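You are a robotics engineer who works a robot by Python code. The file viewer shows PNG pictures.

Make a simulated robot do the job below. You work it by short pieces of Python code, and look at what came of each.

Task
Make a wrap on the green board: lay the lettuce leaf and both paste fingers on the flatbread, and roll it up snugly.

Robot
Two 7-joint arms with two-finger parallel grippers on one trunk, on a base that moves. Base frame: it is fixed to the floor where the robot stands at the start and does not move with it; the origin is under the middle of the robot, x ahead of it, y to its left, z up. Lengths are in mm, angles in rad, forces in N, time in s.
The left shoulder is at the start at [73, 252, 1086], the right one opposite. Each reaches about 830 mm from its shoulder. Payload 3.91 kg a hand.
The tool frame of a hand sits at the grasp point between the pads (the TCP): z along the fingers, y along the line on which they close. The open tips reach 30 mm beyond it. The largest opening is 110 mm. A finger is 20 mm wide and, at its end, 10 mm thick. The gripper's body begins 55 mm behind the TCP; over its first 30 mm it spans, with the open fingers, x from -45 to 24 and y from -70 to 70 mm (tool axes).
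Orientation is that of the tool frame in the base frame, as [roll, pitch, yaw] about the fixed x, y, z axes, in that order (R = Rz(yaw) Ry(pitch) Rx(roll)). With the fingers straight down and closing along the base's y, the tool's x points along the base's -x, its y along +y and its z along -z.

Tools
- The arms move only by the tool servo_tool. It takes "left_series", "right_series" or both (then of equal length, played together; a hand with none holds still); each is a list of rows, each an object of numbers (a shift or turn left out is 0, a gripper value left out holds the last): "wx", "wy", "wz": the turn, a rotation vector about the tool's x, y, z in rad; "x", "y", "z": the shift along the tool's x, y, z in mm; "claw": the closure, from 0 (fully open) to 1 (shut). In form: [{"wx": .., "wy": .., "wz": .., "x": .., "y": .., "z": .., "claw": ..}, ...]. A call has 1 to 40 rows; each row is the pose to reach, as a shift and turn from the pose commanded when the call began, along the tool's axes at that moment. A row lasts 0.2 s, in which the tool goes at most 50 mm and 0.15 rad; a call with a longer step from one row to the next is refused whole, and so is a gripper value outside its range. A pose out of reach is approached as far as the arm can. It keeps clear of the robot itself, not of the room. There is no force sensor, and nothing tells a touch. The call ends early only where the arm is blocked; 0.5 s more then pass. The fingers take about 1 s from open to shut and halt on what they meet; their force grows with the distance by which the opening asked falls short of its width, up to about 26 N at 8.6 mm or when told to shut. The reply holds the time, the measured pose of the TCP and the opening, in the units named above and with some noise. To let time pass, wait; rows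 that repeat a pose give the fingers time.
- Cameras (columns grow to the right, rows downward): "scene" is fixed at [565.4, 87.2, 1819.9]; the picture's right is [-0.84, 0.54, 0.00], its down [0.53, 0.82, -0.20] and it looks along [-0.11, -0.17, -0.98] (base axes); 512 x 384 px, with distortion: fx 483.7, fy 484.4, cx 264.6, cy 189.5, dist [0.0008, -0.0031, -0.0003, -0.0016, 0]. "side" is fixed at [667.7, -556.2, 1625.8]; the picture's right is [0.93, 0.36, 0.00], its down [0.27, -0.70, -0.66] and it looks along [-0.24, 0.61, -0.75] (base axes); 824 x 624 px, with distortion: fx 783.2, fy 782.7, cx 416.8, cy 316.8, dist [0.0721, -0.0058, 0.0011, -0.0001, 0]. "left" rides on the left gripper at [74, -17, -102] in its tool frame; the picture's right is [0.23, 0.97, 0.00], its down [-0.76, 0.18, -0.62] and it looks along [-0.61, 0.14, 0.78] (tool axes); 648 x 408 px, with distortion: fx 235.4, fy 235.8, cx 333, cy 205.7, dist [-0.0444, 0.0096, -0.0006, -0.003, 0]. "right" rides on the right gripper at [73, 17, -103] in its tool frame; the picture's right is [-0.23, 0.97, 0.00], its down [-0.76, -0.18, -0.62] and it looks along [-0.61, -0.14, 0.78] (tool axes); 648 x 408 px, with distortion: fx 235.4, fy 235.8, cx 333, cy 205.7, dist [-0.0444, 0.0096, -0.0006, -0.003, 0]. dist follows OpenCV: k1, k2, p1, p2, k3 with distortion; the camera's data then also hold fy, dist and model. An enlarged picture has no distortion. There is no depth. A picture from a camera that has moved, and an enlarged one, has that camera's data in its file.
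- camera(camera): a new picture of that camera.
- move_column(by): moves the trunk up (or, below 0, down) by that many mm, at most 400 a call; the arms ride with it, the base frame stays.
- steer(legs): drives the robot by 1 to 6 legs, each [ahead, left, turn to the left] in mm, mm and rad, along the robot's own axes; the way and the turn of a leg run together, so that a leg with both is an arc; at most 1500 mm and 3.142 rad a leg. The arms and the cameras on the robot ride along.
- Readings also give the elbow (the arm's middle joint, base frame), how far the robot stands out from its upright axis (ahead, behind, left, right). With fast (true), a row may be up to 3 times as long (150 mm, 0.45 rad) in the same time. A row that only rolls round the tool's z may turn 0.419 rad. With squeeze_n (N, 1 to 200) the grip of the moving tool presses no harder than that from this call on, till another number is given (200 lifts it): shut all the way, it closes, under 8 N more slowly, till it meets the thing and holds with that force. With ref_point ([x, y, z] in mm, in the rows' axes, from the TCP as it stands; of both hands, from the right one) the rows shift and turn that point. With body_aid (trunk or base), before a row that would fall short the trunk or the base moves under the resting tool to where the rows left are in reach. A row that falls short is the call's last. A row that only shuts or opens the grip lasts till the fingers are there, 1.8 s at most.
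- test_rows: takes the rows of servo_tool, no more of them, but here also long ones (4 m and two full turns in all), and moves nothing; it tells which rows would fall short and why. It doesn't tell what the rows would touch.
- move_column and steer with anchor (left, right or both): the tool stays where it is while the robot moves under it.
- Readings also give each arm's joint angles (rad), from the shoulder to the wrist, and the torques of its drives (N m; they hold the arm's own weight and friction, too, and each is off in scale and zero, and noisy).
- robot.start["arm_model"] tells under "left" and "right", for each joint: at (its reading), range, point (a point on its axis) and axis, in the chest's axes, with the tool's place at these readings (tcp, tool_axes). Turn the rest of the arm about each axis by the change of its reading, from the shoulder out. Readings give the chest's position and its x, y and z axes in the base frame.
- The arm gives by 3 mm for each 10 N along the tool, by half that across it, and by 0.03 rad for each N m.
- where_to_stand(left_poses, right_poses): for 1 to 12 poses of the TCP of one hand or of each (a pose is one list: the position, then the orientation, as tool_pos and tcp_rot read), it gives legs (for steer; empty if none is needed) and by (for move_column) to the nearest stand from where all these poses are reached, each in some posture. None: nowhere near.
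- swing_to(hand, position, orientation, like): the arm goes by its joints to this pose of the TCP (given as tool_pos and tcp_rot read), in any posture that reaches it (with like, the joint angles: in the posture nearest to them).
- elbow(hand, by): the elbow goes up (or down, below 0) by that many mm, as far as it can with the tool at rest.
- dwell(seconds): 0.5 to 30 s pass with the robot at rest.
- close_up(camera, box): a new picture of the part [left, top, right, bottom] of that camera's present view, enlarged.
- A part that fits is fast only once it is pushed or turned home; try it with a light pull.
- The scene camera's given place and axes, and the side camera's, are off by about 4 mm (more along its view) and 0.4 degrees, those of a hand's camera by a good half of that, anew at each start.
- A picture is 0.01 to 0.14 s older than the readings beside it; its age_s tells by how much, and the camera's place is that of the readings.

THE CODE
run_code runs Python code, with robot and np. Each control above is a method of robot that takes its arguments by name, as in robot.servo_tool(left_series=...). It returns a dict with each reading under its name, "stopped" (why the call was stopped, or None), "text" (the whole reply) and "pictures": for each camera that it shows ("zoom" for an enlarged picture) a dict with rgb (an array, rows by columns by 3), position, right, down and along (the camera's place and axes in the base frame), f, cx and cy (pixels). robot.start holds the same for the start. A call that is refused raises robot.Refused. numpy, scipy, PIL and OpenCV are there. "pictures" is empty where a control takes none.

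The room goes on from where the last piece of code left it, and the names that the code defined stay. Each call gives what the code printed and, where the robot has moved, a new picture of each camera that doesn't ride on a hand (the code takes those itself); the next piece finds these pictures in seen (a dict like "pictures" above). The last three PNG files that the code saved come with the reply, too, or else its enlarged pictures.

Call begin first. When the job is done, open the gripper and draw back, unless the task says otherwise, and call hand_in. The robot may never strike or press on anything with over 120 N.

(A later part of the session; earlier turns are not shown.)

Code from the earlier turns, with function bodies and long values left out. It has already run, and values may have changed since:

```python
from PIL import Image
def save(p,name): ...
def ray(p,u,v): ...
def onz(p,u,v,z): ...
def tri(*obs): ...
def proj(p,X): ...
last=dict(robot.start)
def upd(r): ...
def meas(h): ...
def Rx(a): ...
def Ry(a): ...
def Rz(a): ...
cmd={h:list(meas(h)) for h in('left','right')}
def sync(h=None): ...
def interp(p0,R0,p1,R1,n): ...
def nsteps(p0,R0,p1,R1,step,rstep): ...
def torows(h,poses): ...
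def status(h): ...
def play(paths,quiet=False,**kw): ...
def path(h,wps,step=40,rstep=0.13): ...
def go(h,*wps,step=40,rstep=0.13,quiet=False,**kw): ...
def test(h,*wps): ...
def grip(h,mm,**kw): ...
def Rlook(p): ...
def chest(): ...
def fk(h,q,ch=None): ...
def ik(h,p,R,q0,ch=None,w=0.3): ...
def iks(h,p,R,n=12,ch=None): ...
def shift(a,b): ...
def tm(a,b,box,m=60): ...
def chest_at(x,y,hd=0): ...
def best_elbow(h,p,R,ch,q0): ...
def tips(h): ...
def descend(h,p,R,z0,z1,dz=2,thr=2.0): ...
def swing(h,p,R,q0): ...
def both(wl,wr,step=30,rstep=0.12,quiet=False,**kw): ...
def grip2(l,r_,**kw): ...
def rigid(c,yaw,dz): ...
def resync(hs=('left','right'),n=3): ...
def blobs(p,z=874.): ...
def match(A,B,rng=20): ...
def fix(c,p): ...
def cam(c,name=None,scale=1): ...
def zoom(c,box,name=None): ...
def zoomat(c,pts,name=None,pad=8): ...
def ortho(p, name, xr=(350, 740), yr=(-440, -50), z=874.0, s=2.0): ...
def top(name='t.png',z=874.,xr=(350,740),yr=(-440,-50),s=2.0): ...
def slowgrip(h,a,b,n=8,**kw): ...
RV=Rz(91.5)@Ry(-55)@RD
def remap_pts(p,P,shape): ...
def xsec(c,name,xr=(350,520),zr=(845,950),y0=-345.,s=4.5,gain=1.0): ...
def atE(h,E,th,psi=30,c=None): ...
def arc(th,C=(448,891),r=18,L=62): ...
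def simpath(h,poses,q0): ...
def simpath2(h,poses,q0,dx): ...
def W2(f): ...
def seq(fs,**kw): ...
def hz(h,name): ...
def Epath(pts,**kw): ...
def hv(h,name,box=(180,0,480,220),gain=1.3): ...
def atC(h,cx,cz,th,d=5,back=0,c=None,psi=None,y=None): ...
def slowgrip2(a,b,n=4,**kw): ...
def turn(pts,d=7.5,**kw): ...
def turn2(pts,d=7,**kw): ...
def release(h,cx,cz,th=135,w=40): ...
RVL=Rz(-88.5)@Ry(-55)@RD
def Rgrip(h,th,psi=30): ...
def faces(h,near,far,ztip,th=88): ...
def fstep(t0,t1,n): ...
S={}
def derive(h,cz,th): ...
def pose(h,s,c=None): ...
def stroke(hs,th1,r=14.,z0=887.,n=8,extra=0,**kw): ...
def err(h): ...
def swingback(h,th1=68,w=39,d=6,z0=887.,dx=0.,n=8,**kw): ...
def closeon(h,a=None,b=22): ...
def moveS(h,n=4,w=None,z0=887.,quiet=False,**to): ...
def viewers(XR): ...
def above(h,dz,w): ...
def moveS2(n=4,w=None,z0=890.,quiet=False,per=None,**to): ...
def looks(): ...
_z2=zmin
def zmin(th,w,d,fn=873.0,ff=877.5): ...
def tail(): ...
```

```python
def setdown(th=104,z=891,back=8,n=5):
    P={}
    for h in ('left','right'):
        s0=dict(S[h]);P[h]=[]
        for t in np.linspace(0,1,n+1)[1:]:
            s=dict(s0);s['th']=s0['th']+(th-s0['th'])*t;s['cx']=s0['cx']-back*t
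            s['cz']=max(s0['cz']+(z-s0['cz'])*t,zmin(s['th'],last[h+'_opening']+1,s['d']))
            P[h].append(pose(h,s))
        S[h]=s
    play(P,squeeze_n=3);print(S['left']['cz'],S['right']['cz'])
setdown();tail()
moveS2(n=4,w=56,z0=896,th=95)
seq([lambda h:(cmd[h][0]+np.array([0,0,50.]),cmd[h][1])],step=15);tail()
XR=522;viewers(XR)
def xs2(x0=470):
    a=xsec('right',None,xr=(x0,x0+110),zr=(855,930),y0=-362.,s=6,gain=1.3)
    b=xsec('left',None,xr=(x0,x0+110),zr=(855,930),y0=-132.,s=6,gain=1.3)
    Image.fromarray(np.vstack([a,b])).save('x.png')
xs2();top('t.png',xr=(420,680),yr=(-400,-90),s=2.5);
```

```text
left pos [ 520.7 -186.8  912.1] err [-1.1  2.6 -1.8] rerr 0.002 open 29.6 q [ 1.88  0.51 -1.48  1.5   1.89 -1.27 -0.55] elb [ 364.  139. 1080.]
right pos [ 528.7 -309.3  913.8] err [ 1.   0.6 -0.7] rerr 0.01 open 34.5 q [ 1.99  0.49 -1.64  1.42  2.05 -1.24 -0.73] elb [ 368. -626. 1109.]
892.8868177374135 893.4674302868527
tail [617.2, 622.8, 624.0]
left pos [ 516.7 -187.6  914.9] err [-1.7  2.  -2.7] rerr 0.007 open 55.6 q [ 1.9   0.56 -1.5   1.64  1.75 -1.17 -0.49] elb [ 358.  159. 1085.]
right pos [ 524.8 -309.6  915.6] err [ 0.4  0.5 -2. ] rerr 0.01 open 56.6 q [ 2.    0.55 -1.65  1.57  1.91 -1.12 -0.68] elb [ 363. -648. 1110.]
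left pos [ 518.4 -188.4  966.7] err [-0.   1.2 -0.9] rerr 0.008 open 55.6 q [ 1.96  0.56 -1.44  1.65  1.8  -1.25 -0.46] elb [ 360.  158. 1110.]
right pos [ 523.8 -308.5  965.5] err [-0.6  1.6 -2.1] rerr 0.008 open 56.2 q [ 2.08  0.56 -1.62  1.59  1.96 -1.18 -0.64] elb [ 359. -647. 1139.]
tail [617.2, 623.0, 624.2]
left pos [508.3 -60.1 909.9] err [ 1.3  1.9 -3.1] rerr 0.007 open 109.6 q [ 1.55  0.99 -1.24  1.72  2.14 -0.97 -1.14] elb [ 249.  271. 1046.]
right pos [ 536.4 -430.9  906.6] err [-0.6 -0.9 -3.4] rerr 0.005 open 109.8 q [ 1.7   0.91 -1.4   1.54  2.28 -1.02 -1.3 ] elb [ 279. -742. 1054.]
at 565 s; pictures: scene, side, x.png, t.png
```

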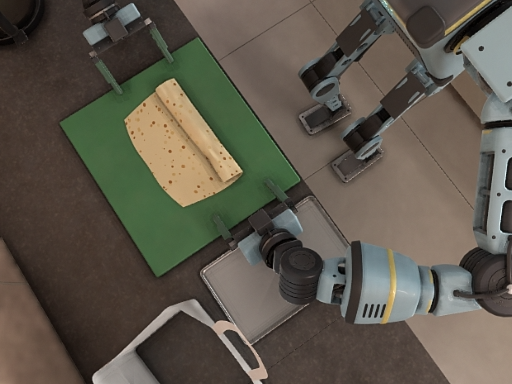

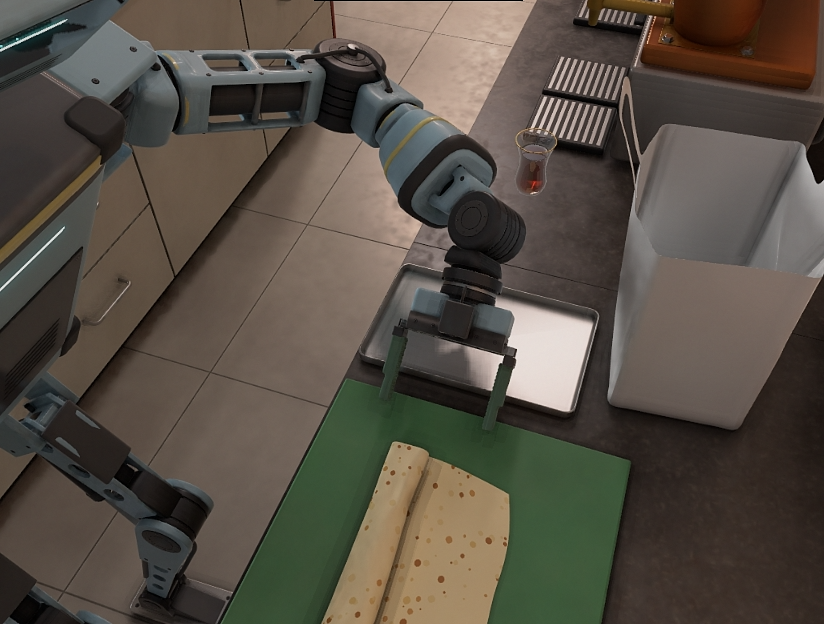

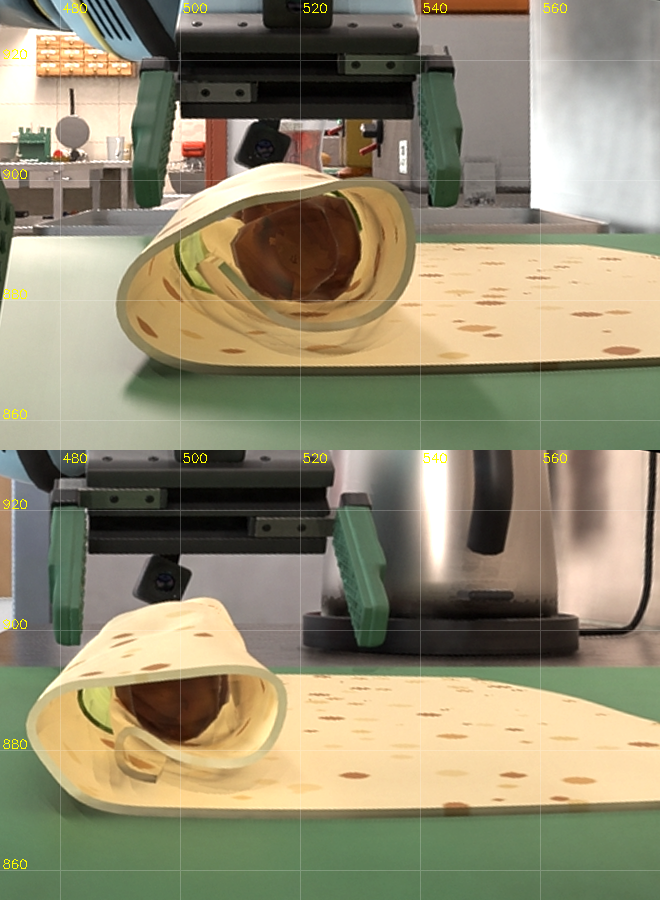

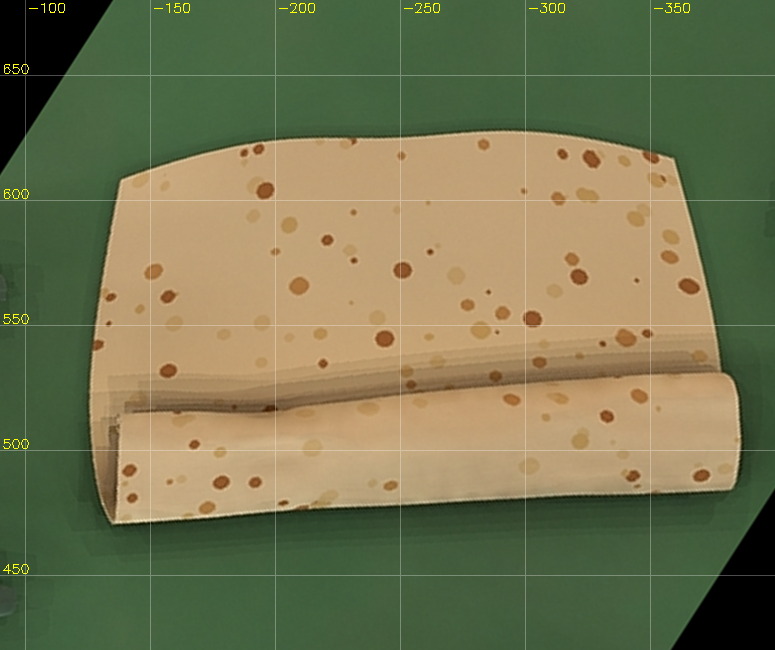

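```python
def farfix(h,w,wf,c=True):
    # pose with opening w whose far pad is where it would be at opening wf in state S[h]
    s=S[h];t=np.radians(s['th']);n=np.array([np.sin(t),0,np.cos(t)])
    p,R,_=pose(h,s);return (p-n*(w-wf)/2,R,1-w/110)
def up(P,dz,dx=0): return (P[0]+np.array([dx,0,dz]),P[1],P[2])
S['left'].update(cx=503,cz=892.5,th=105,d=6,y=-195);S['right'].update(cx=516,cz=893,th=105,d=6,y=-305)
def fromview(XR,f):
    both([((XR-15,-62,960),RVL,0.4),f('left')],[((XR+15,-430,958),RV,0.4),f('right')],step=25,rstep=0.1)
fromview(XR,lambda h:up(farfix(h,60,42),55))
resync()
seq([lambda h:up(farfix(h,60,42),25),lambda h:up(farfix(h,60,42),1.5)],step=8)
looks()
```

```text
left pos [ 502.2 -187.4  968.3] err [ 2.5  2.  -2.5] rerr 0.011 open 78.9 q [ 1.96  0.54 -1.45  1.59  1.96 -1.33 -0.45] elb [ 361.  152. 1109.]
right pos [ 514.1 -308.5  970.7] err [ 1.   1.4 -0.6] rerr 0.006 open 81.9 q [ 2.07  0.51 -1.6   1.49  2.1  -1.32 -0.64] elb [ 367. -632. 1134.]
left resync [ 0.7  2.7 -2. ] 0.004
right resync [ 0.9  1.1 -0.7] 0.007
left pos [ 498.7 -190.8  918.8] err [-1.  -1.4  1.5] rerr 0.004 open 60.8 q [ 1.9   0.54 -1.5   1.6   1.9  -1.25 -0.49] elb [ 358.  154. 1087.]
right pos [ 512.7 -309.7  918.6] err [-0.4  0.2  0.8] rerr 0.002 open 60.6 q [ 1.99  0.52 -1.63  1.5   2.04 -1.24 -0.68] elb [ 359. -633. 1108.]
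at 571 s; pictures: scene, side, l.png, r.png, s.png
```

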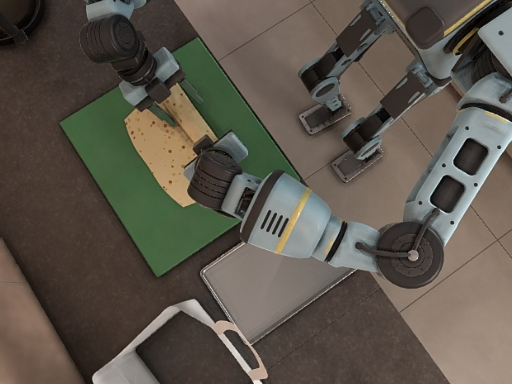

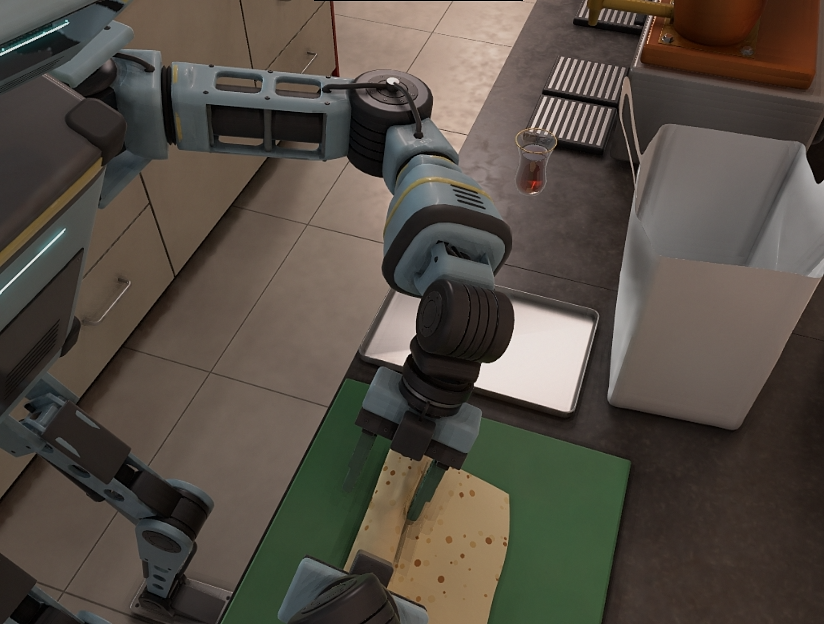

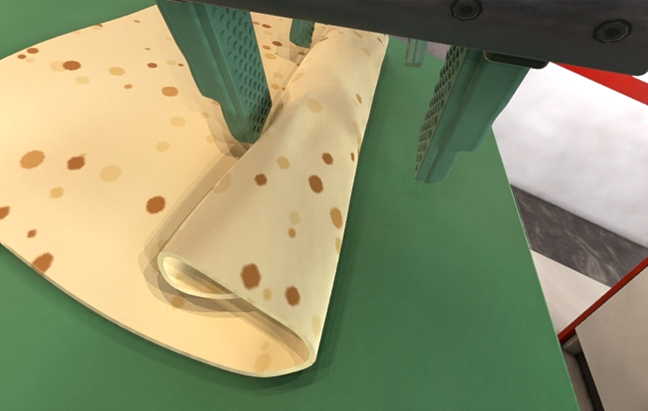

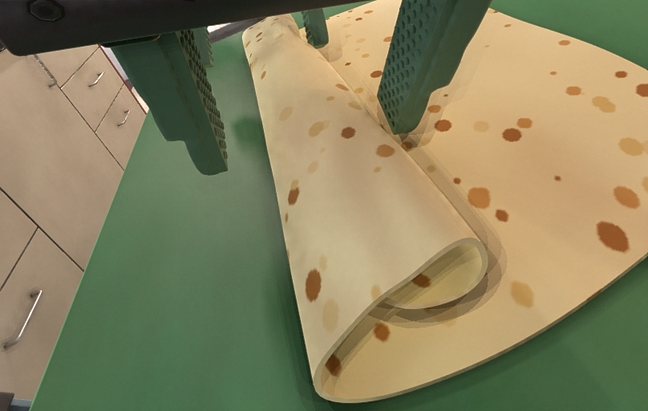

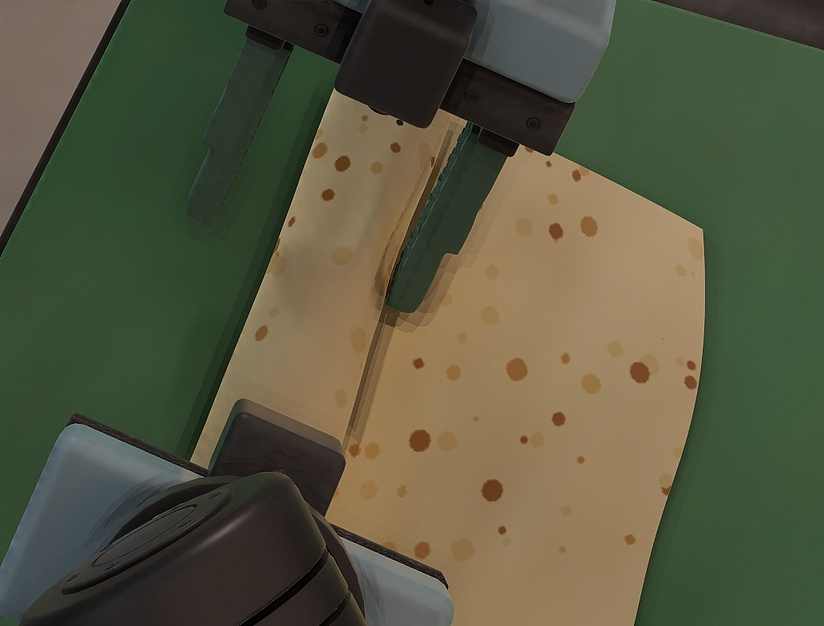

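```python
ws=[54,48,42,37,33,31,29,26,24]
P={h:[(farfix(h,max(w,31),33+9*max(0,(w-33)/27))[0],farfix(h,w,33)[1],1-w/110) for w in ws] for h in ('left','right')}
play(P,squeeze_n=3);upd(robot.dwell(seconds=0.6));print(last['left_opening'],last['right_opening'])
tail()
hv('left','l0.png',(215,0,465,250))
for k in range(3):
    for h in S: S[h]['cx']-=4;S[h]['cz']+=0.5
    seq([lambda h:pose(h,S[h])],step=2,quiet=True,squeeze_n=3);tail()
print(last['left_opening'],last['right_opening']);looks()
```

```text
left pos [ 509.2 -189.8  912.9] err [-0.1 -0.4 -0.3] rerr 0.005 open 27.6 q [ 1.89  0.52 -1.49  1.54  1.9  -1.26 -0.52] elb [ 364.  146. 1080.]
right pos [ 524.6 -310.6  913.9] err [ 1.8 -0.7  0.2] rerr 0.004 open 29.8 q [ 2.    0.49 -1.64  1.44  2.06 -1.25 -0.72] elb [ 368. -628. 1108.]
27.6 29.8
tail [616.5, 622.5, 624.0]
tail [611.0, 617.2, 619.0]
tail [607.8, 614.0, 615.8]
tail [602.8, 609.2, 611.2]
27.0 29.6
at 578 s; pictures: scene, side, l.png, r.png, s.png
```

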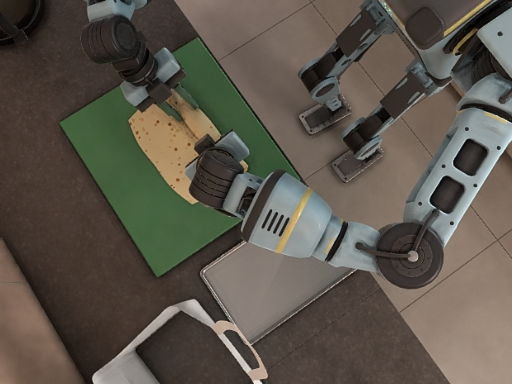

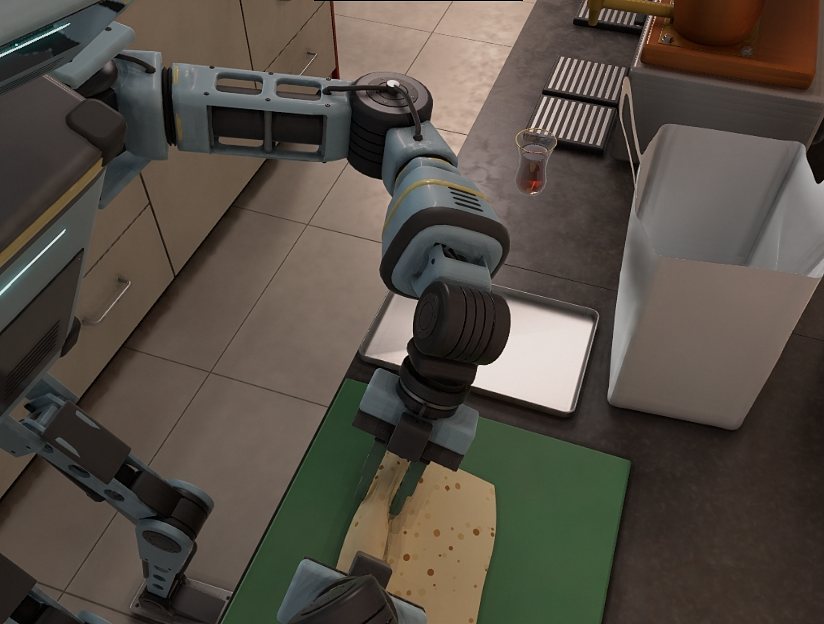

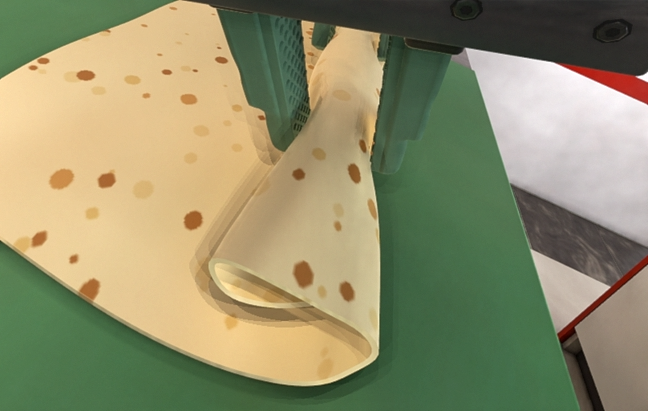

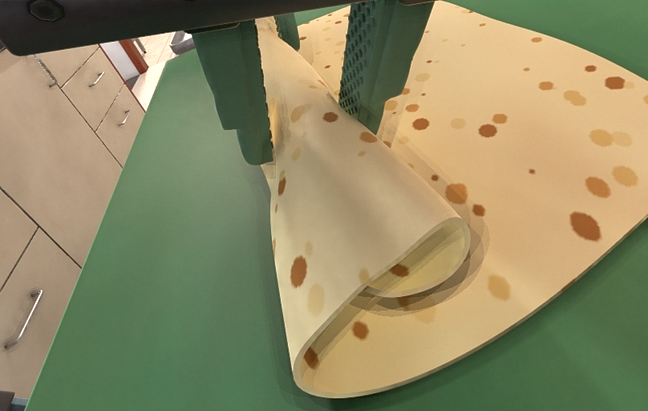

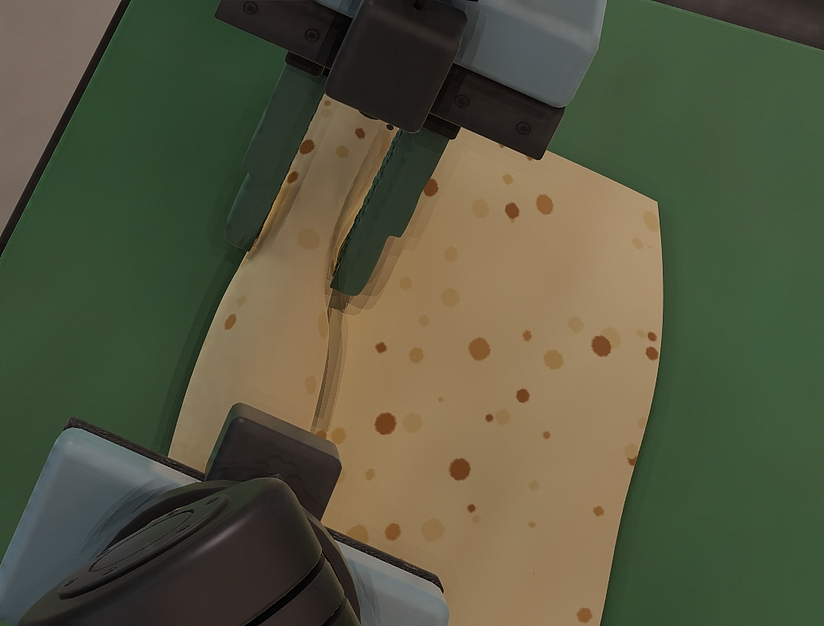

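```python
h='right'
# let go with the right hand
P=[farfix(h,w,30+(w-30)*0.4) for w in (34,40,48,56,56)]
play({h:[up(p,1+0.3*i) for i,p in enumerate(P)]},squeeze_n=3)
go(h,up(P[-1],55),step=12)
PIN=lambda h,x,y,z,c=0.93: atE(h,(x,y,z),105,36,c)
print(test(h,PIN(h,580,-228,930)[:2],PIN(h,580,-228,872)[:2])['text'])
go(h,PIN(h,580,-270,935),PIN(h,580,-228,915),step=15)
zoom('side',[300,400,510,624],'s.png');hv('left','l.png',(215,0,465,250));
```

```text
right pos [ 503.  -311.1  919.1] err [ 0.7 -1.2 -0.6] rerr 0.009 open 55.5 q [ 2.    0.54 -1.64  1.55  2.04 -1.22 -0.65] elb [ 362. -645. 1111.]
right pos [ 501.2 -313.4  972. ] err [-1.1 -3.5 -0.5] rerr 0.009 open 55.5 q [ 2.08  0.55 -1.6   1.57  2.09 -1.29 -0.61] elb [ 358. -647. 1140.]
every row is in reach
every row is in reach
right pos [ 588.  -239.5  942.2] err [-0.2 -2.3 -1.9] rerr 0.005 open 15.4 q [ 1.97  0.22 -1.55  1.    2.15 -1.3  -0.86] elb [ 392. -541. 1104.]
at 584 s; pictures: scene, side, s.png, l.png
```

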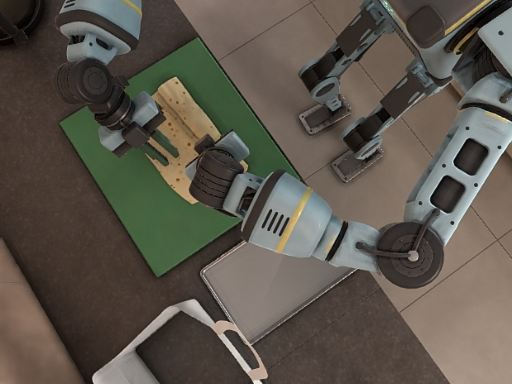

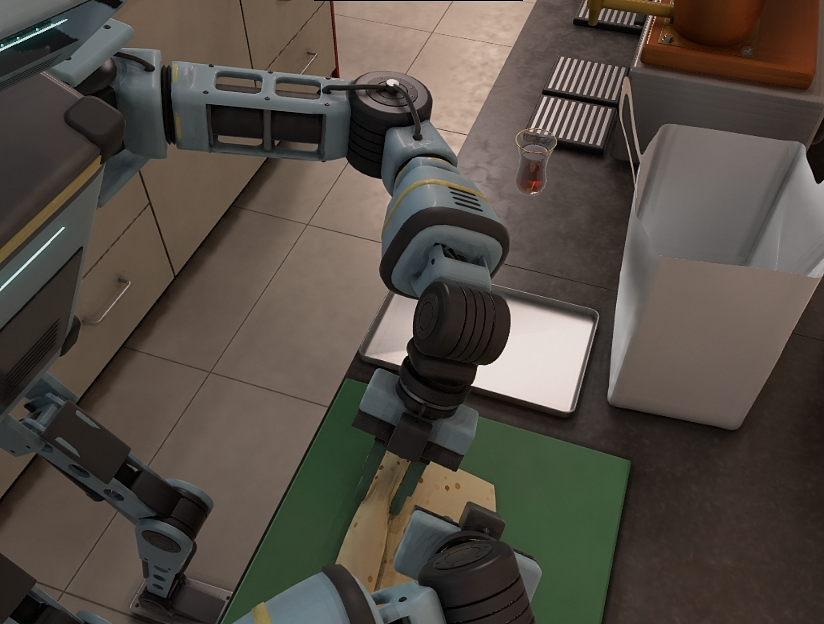

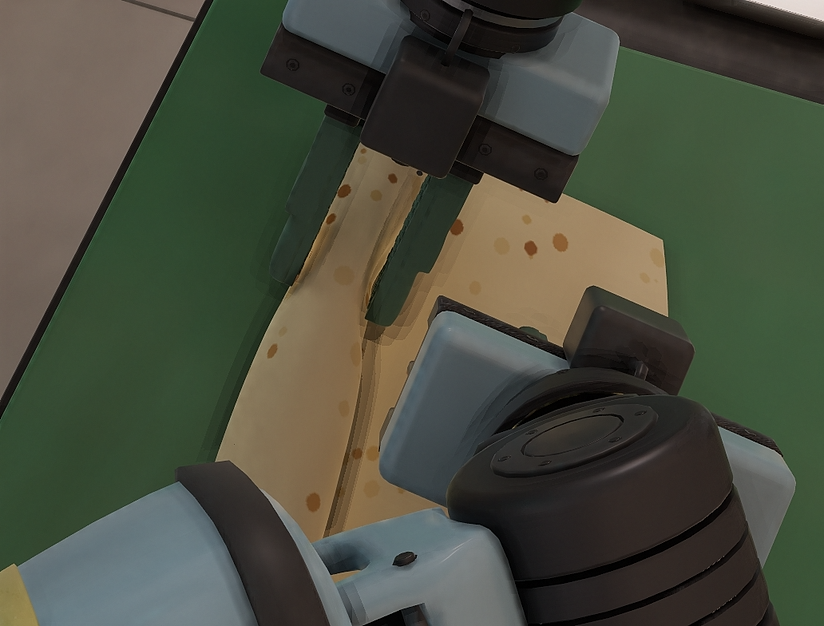

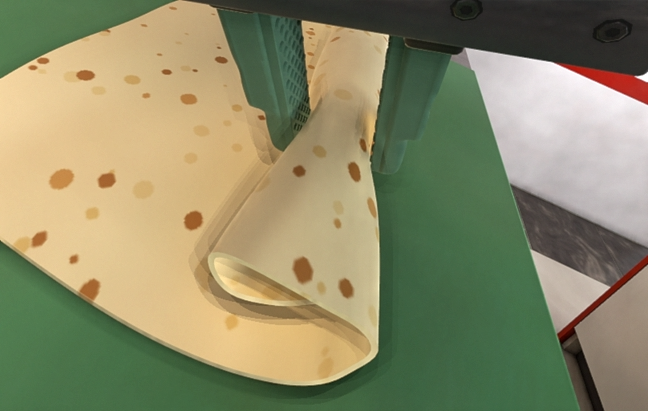

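```python
def lowest(h):
    p,R=meas(h);w=last[h+'_opening']
    return min((p+R@np.array([x,y,30.]))[2] for x in(-10,10) for y in(-w/2-10,-w/2,w/2,w/2+10))
PIN=lambda h,x,y,z,c=0.93: atE(h,(x,y,z),98,36,c)
go('right',PIN('right',580,-226,886),step=8)
def pin(h,x,y,z0=884,z1=871):
    hit=None
    for z in np.arange(z0,z1-.1,-1.5):
        go(h,PIN(h,x,y,z),step=5,quiet=True);lo=lowest(h)
        print(z,round(lo,1),err(h))
        if lo<874.4:
            if hit is not None: break
            hit=z
    return z
zp=pin('right',580,-226)
```

```text
right pos [ 581.6 -235.5  916.8] err [-3.  -0.1  0.9] rerr 0.007 open 9.1 q [ 1.93  0.28 -1.57  1.15  2.04 -1.14 -0.85] elb [ 388. -562. 1093.]
884.0 882.5 [-0.5 -0.7  0.4]
882.5 881.1 [-2.2 -1.   0.5]
881.0 879.2 [-0.7 -1.3  0.1]
879.5 877.8 [-1.  -1.2  0.2]
878.0 875.6 [-1.3  0.3 -0.5]
876.5 875.1 [ 0.2 -2.2  0.5]
875.0 873.8 [ 0.3 -1.4  0.7]
873.5 873.4 [-0.4 -1.4  1.8]
at 589 s; pictures: scene, side
```

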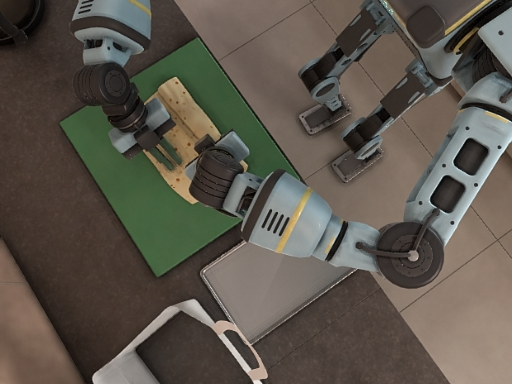

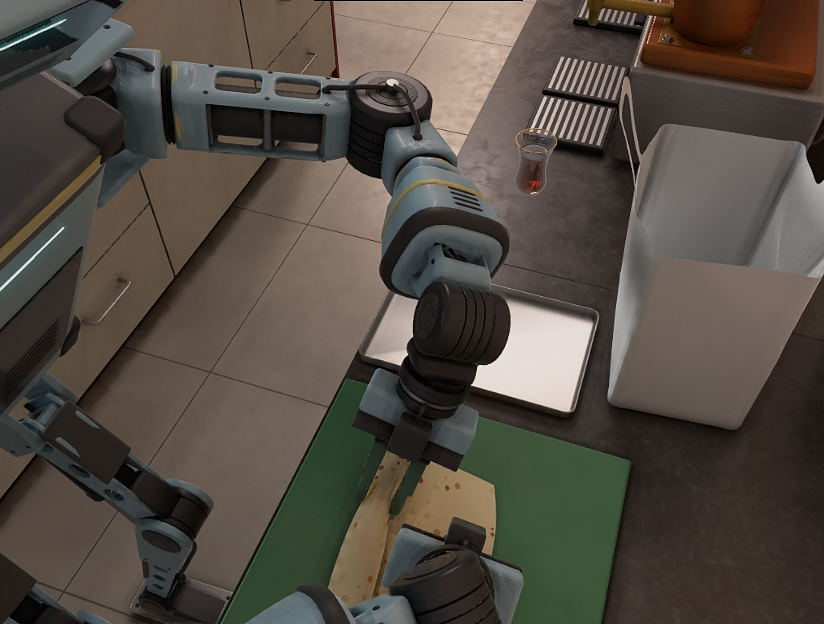

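```python
hv('left','l0.png',(215,0,465,250))
for k in range(3):
    S['left']['cx']-=3
    go('left',pose('left',S['left']),step=1.5,quiet=True,squeeze_n=3);tail();print(last['left_opening'],err('left'),err('right'))
hv('left','l.png',(215,0,465,250));zoom('side',[300,400,510,624],'s.png');
```

```text
tail [601.8, 608.5, 615.2]
27.4 [-0.6 -0.4  1.6] [-0.4 -1.4  1.8]
tail [601.0, 608.0, 615.2]
26.8 [-0.2 -0.8  1.2] [-0.4 -1.4  1.8]
tail [600.0, 607.5, 615.2]
26.0 [-0.4 -1.1  0.8] [-0.5 -1.5  1.8]
at 592 s; pictures: scene, side, l0.png, l.png, s.png
```

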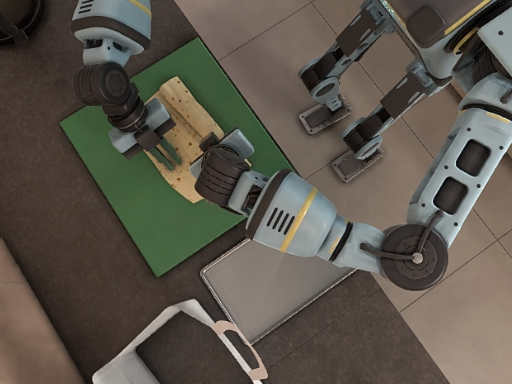

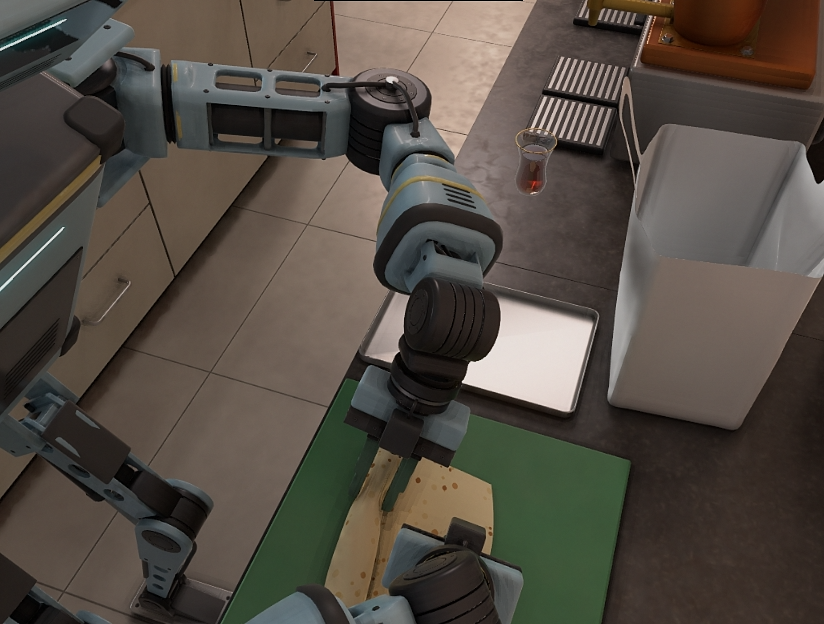

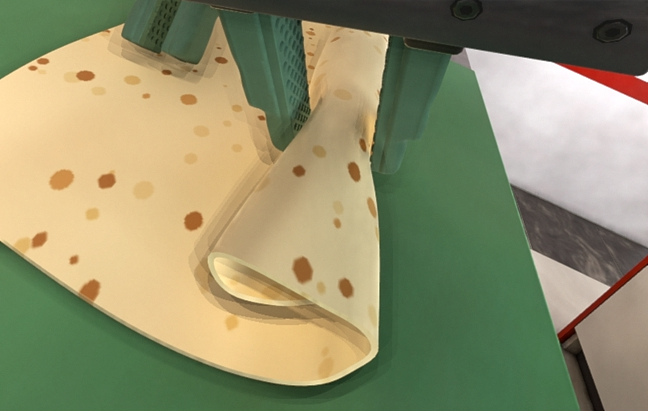

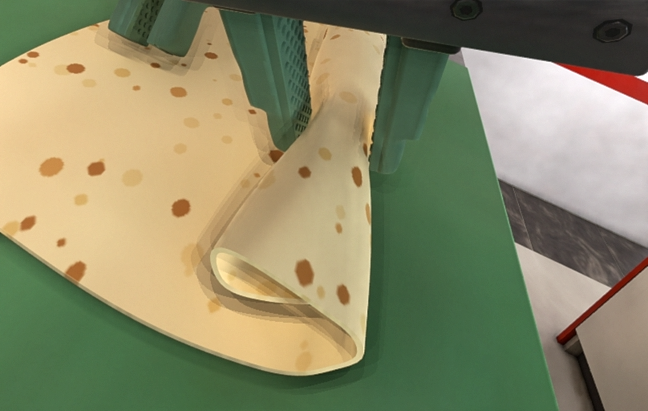

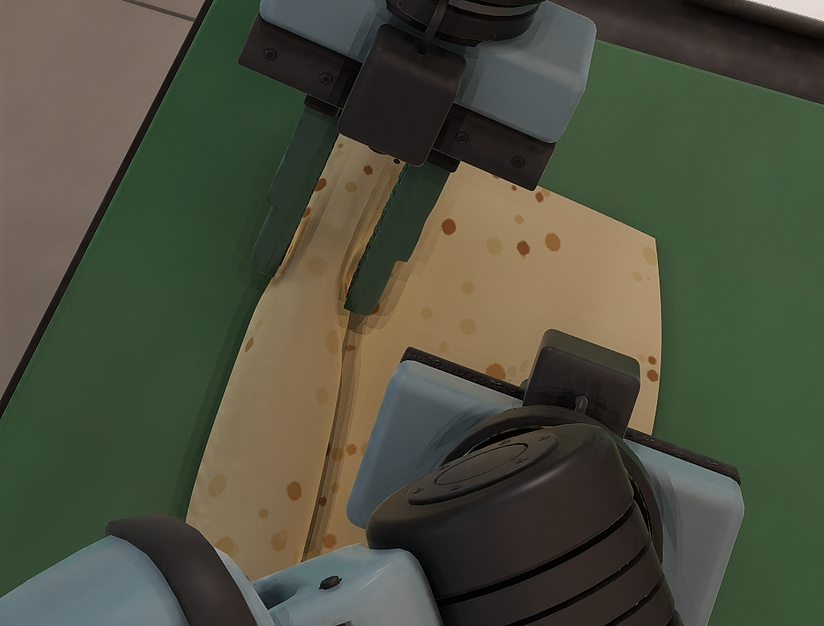

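```python
h='right'
go(h,PIN(h,580,-226,890),step=5,quiet=True)
S[h].update(cx=499,cz=893,th=105,d=6,y=-302)
go(h,PIN(h,580,-260,935,0.6),up(farfix(h,60,44),50),step=15)
resync(('right',))
top('t.png',xr=(420,680),yr=(-400,-90),s=2.5)
go(h,up(farfix(h,60,44),25),step=8)
hv('right','r.png',(195,0,445,250));
```

```text
right pos [ 496.6 -307.   966. ] err [-0.5 -0.1 -0. ] rerr 0.006 open 60.4 q [ 2.07  0.55 -1.62  1.59  2.08 -1.26 -0.6 ] elb [ 360. -648. 1135.]
right resync [-0.9  0.   0.2] 0.007
right pos [ 498.8 -308.5  939.8] err [ 1.7 -1.6 -1.2] rerr 0.005 open 60.4 q [ 2.04  0.54 -1.65  1.57  2.06 -1.23 -0.62] elb [ 361. -642. 1127.]
at 598 s; pictures: scene, side, t.png, r.png
```

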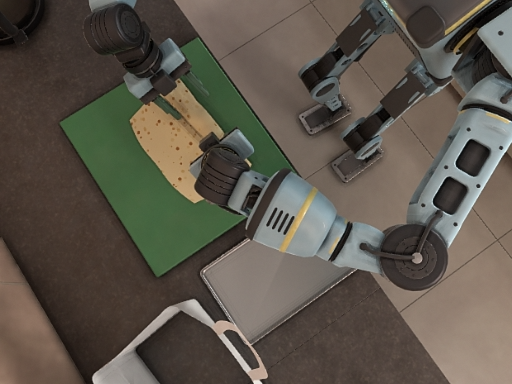

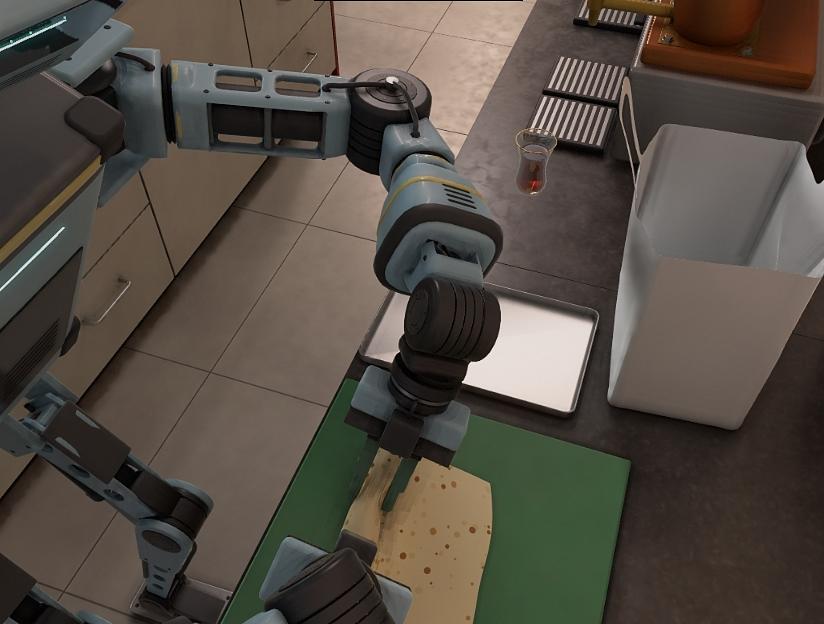

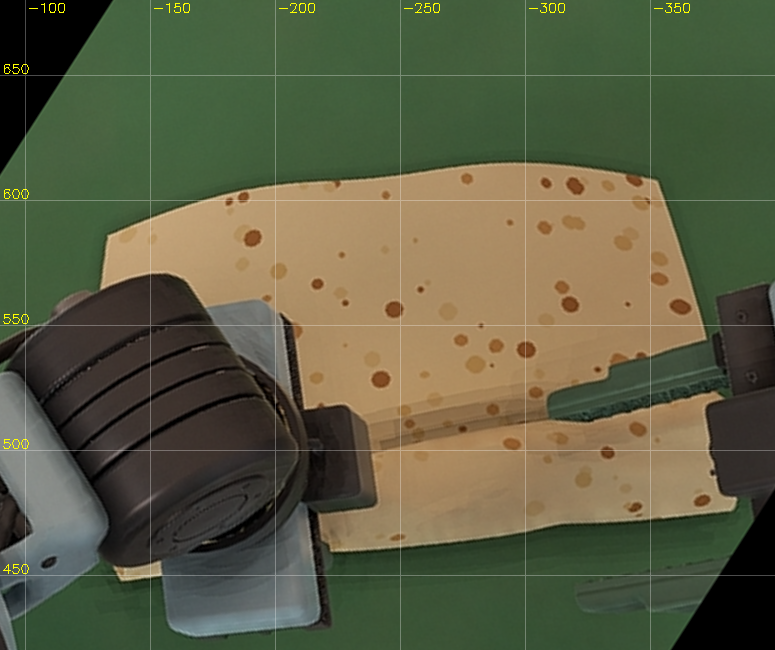

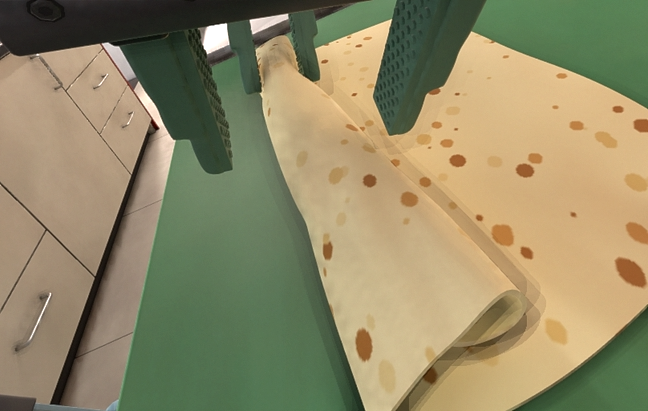

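```python
h='right'
go(h,up(farfix(h,60,42),1.5),step=8)
ws=[54,48,42,37,33,31,29,26,24]
P={h:[(farfix(h,max(w,31),33+9*max(0,(w-33)/27))[0],farfix(h,w,33)[1],1-w/110) for w in ws]}
play(P,squeeze_n=3);upd(robot.dwell(seconds=0.6));print(last['right_opening'])
hv('right','r.png',(195,0,445,250))
h='left'
P=[farfix(h,w,28+(w-28)*0.4) for w in (32,40,48,56,56)]
play({h:[up(p,1+0.3*i) for i,p in enumerate(P)]},squeeze_n=3)
go(h,up(P[-1],55),step=12)
print(test(h,PIN(h,585,-272,930)[:2],PIN(h,585,-272,872)[:2])['text'])
go(h,PIN(h,585,-230,935),PIN(h,585,-272,915),step=15)
zoom('side',[300,400,510,624],'s.png');
```

```text
right pos [ 496.9 -307.9  915.6] err [ 0.8 -1.  -2.2] rerr 0.003 open 60.4 q [ 2.    0.53 -1.66  1.56  2.03 -1.21 -0.64] elb [ 361. -638. 1114.]
right pos [ 505.6 -307.   914.4] err [-0.2 -0.1  0.7] rerr 0.003 open 30.8 q [ 1.99  0.52 -1.65  1.52  2.03 -1.22 -0.66] elb [ 365. -632. 1111.]
30.8
left pos [ 478.7 -189.9  921.1] err [-0.6 -0.5  1.8] rerr 0.005 open 55.9 q [ 1.88  0.58 -1.49  1.69  1.87 -1.23 -0.43] elb [ 354.  165. 1086.]
left pos [ 478.1 -188.3  973.5] err [-1.2  1.1  1.4] rerr 0.005 open 55.9 q [ 1.98  0.58 -1.46  1.7   1.95 -1.29 -0.38] elb [ 357.  163. 1114.]
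every row is in reach
every row is in reach
left pos [ 588.  -262.6  944.4] err [-0.8 -0.3 -0.5] rerr 0.007 open 15.7 q [ 1.9   0.27 -1.42  1.17  1.9  -1.2  -0.68] elb [ 388.   65. 1088.]
at 608 s; pictures: scene, side, r.png, s.png
```

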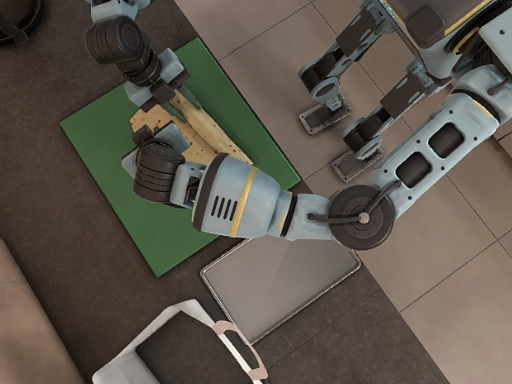

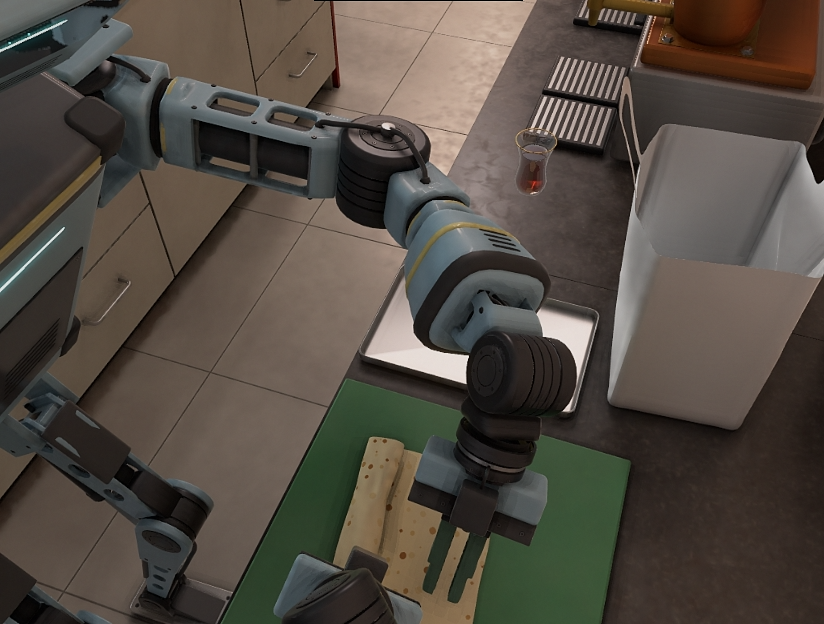

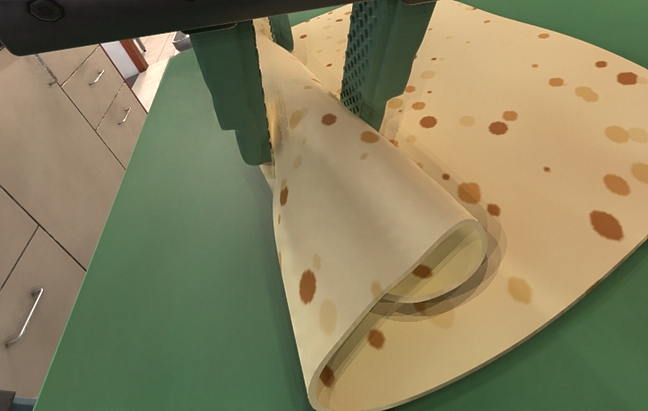

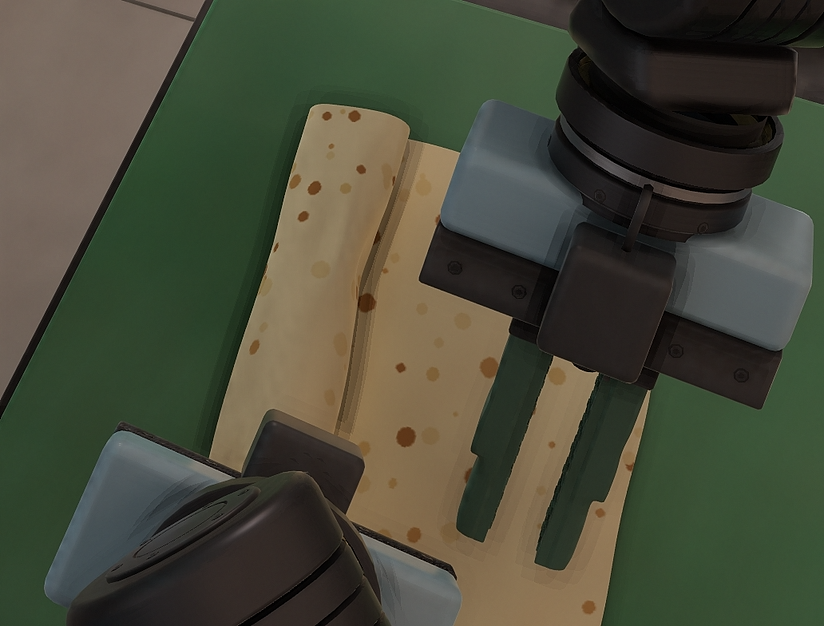

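```python
go('left',PIN('left',583,-276,886),step=8)
zp=pin('left',583,-276,882)
for k in range(4):
    S['right']['cx']-=3
    go('right',pose('right',S['right']),step=1.5,quiet=True,squeeze_n=3);print(last['right_opening'],err('left'),err('right'))
    if last['right_opening']<28: break
hv('right','r.png',(195,0,445,250));zoom('side',[300,400,510,624],'s.png');
```

```text
left pos [ 585.5 -266.2  913.1] err [-1.3  0.1 -2.8] rerr 0.007 open 8.3 q [ 1.85  0.26 -1.43  1.16  1.87 -1.16 -0.7 ] elb [ 386.   64. 1070.]
882.0 880.1 [-0.3  1.4  0.1]
880.5 878.1 [-1.4  0.2 -0.4]
879.0 877.5 [-1.2  1.4  0.5]
877.5 875.9 [-1.3  0.1  0.4]
876.0 874.1 [-1.4 -0.1  0.1]
874.5 873.1 [-1.  -0.4  0.6]
29.1 [-1.  -0.5  0.6] [ 2.4 -0.7 -0.5]
29.0 [-1.  -0.5  0.6] [ 2.7 -2.2 -1. ]
29.0 [-1.  -0.5  0.6] [ 2.8 -2.8 -0.5]
29.0 [-0.7 -0.4  0.4] [ 2.5 -2.3 -1. ]
at 619 s; pictures: scene, side, r.png, s.png
```

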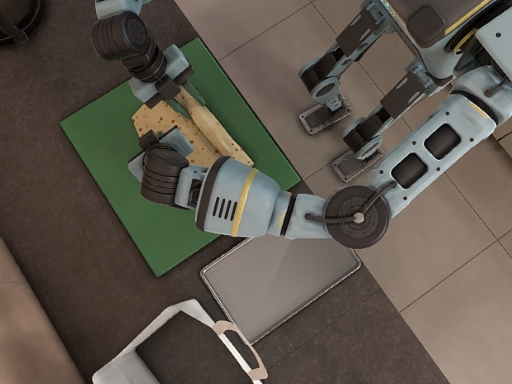

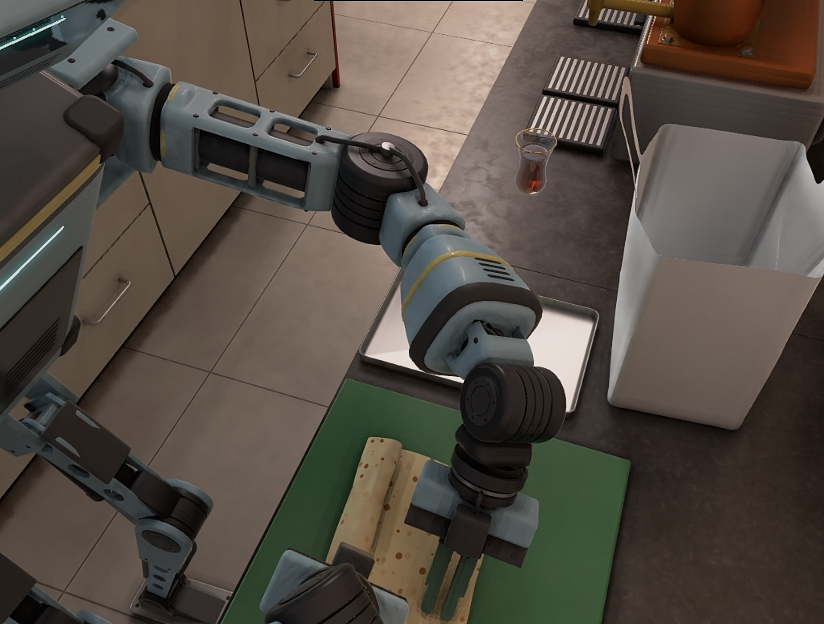

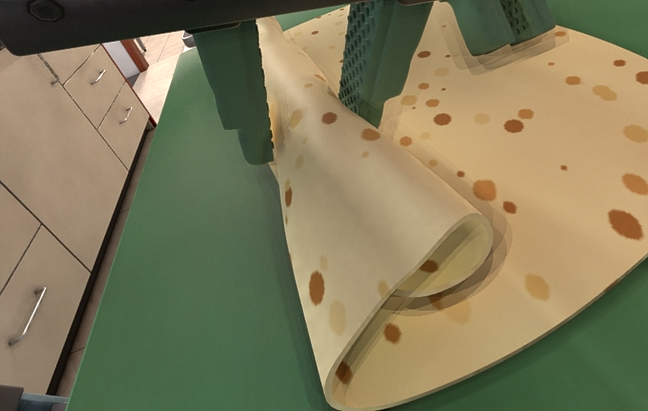

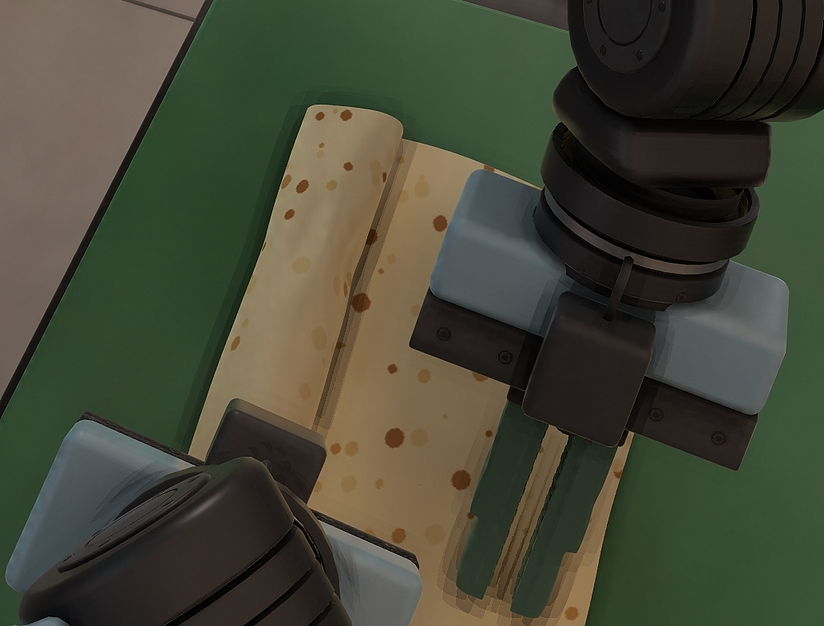

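```python
go('left',PIN('left',583,-276,873),step=5);print(lowest('left'))
for k in range(2):
    S['right']['cx']-=3
    go('right',pose('right',S['right']),step=1.5,quiet=True,squeeze_n=3);print(last['right_opening'],err('left'),err('right'))
    if last['right_opening']<27.5: break
hv('right','r.png',(195,0,445,250));zoom('side',[300,400,510,624],'s.png');
```

```text
left pos [ 586.1 -266.6  904.6] err [-0.7 -0.3  1.7] rerr 0.005 open 8.0 q [ 1.83  0.26 -1.43  1.15  1.86 -1.15 -0.71] elb [ 388.   66. 1066.]
872.7759044423087
29.0 [-0.8 -0.3  1.7] [ 1.1 -0.6 -0.5]
29.0 [-0.8 -0.3  1.7] [ 0.3 -2.1 -0.5]
at 621 s; pictures: scene, side, r.png, s.png
```

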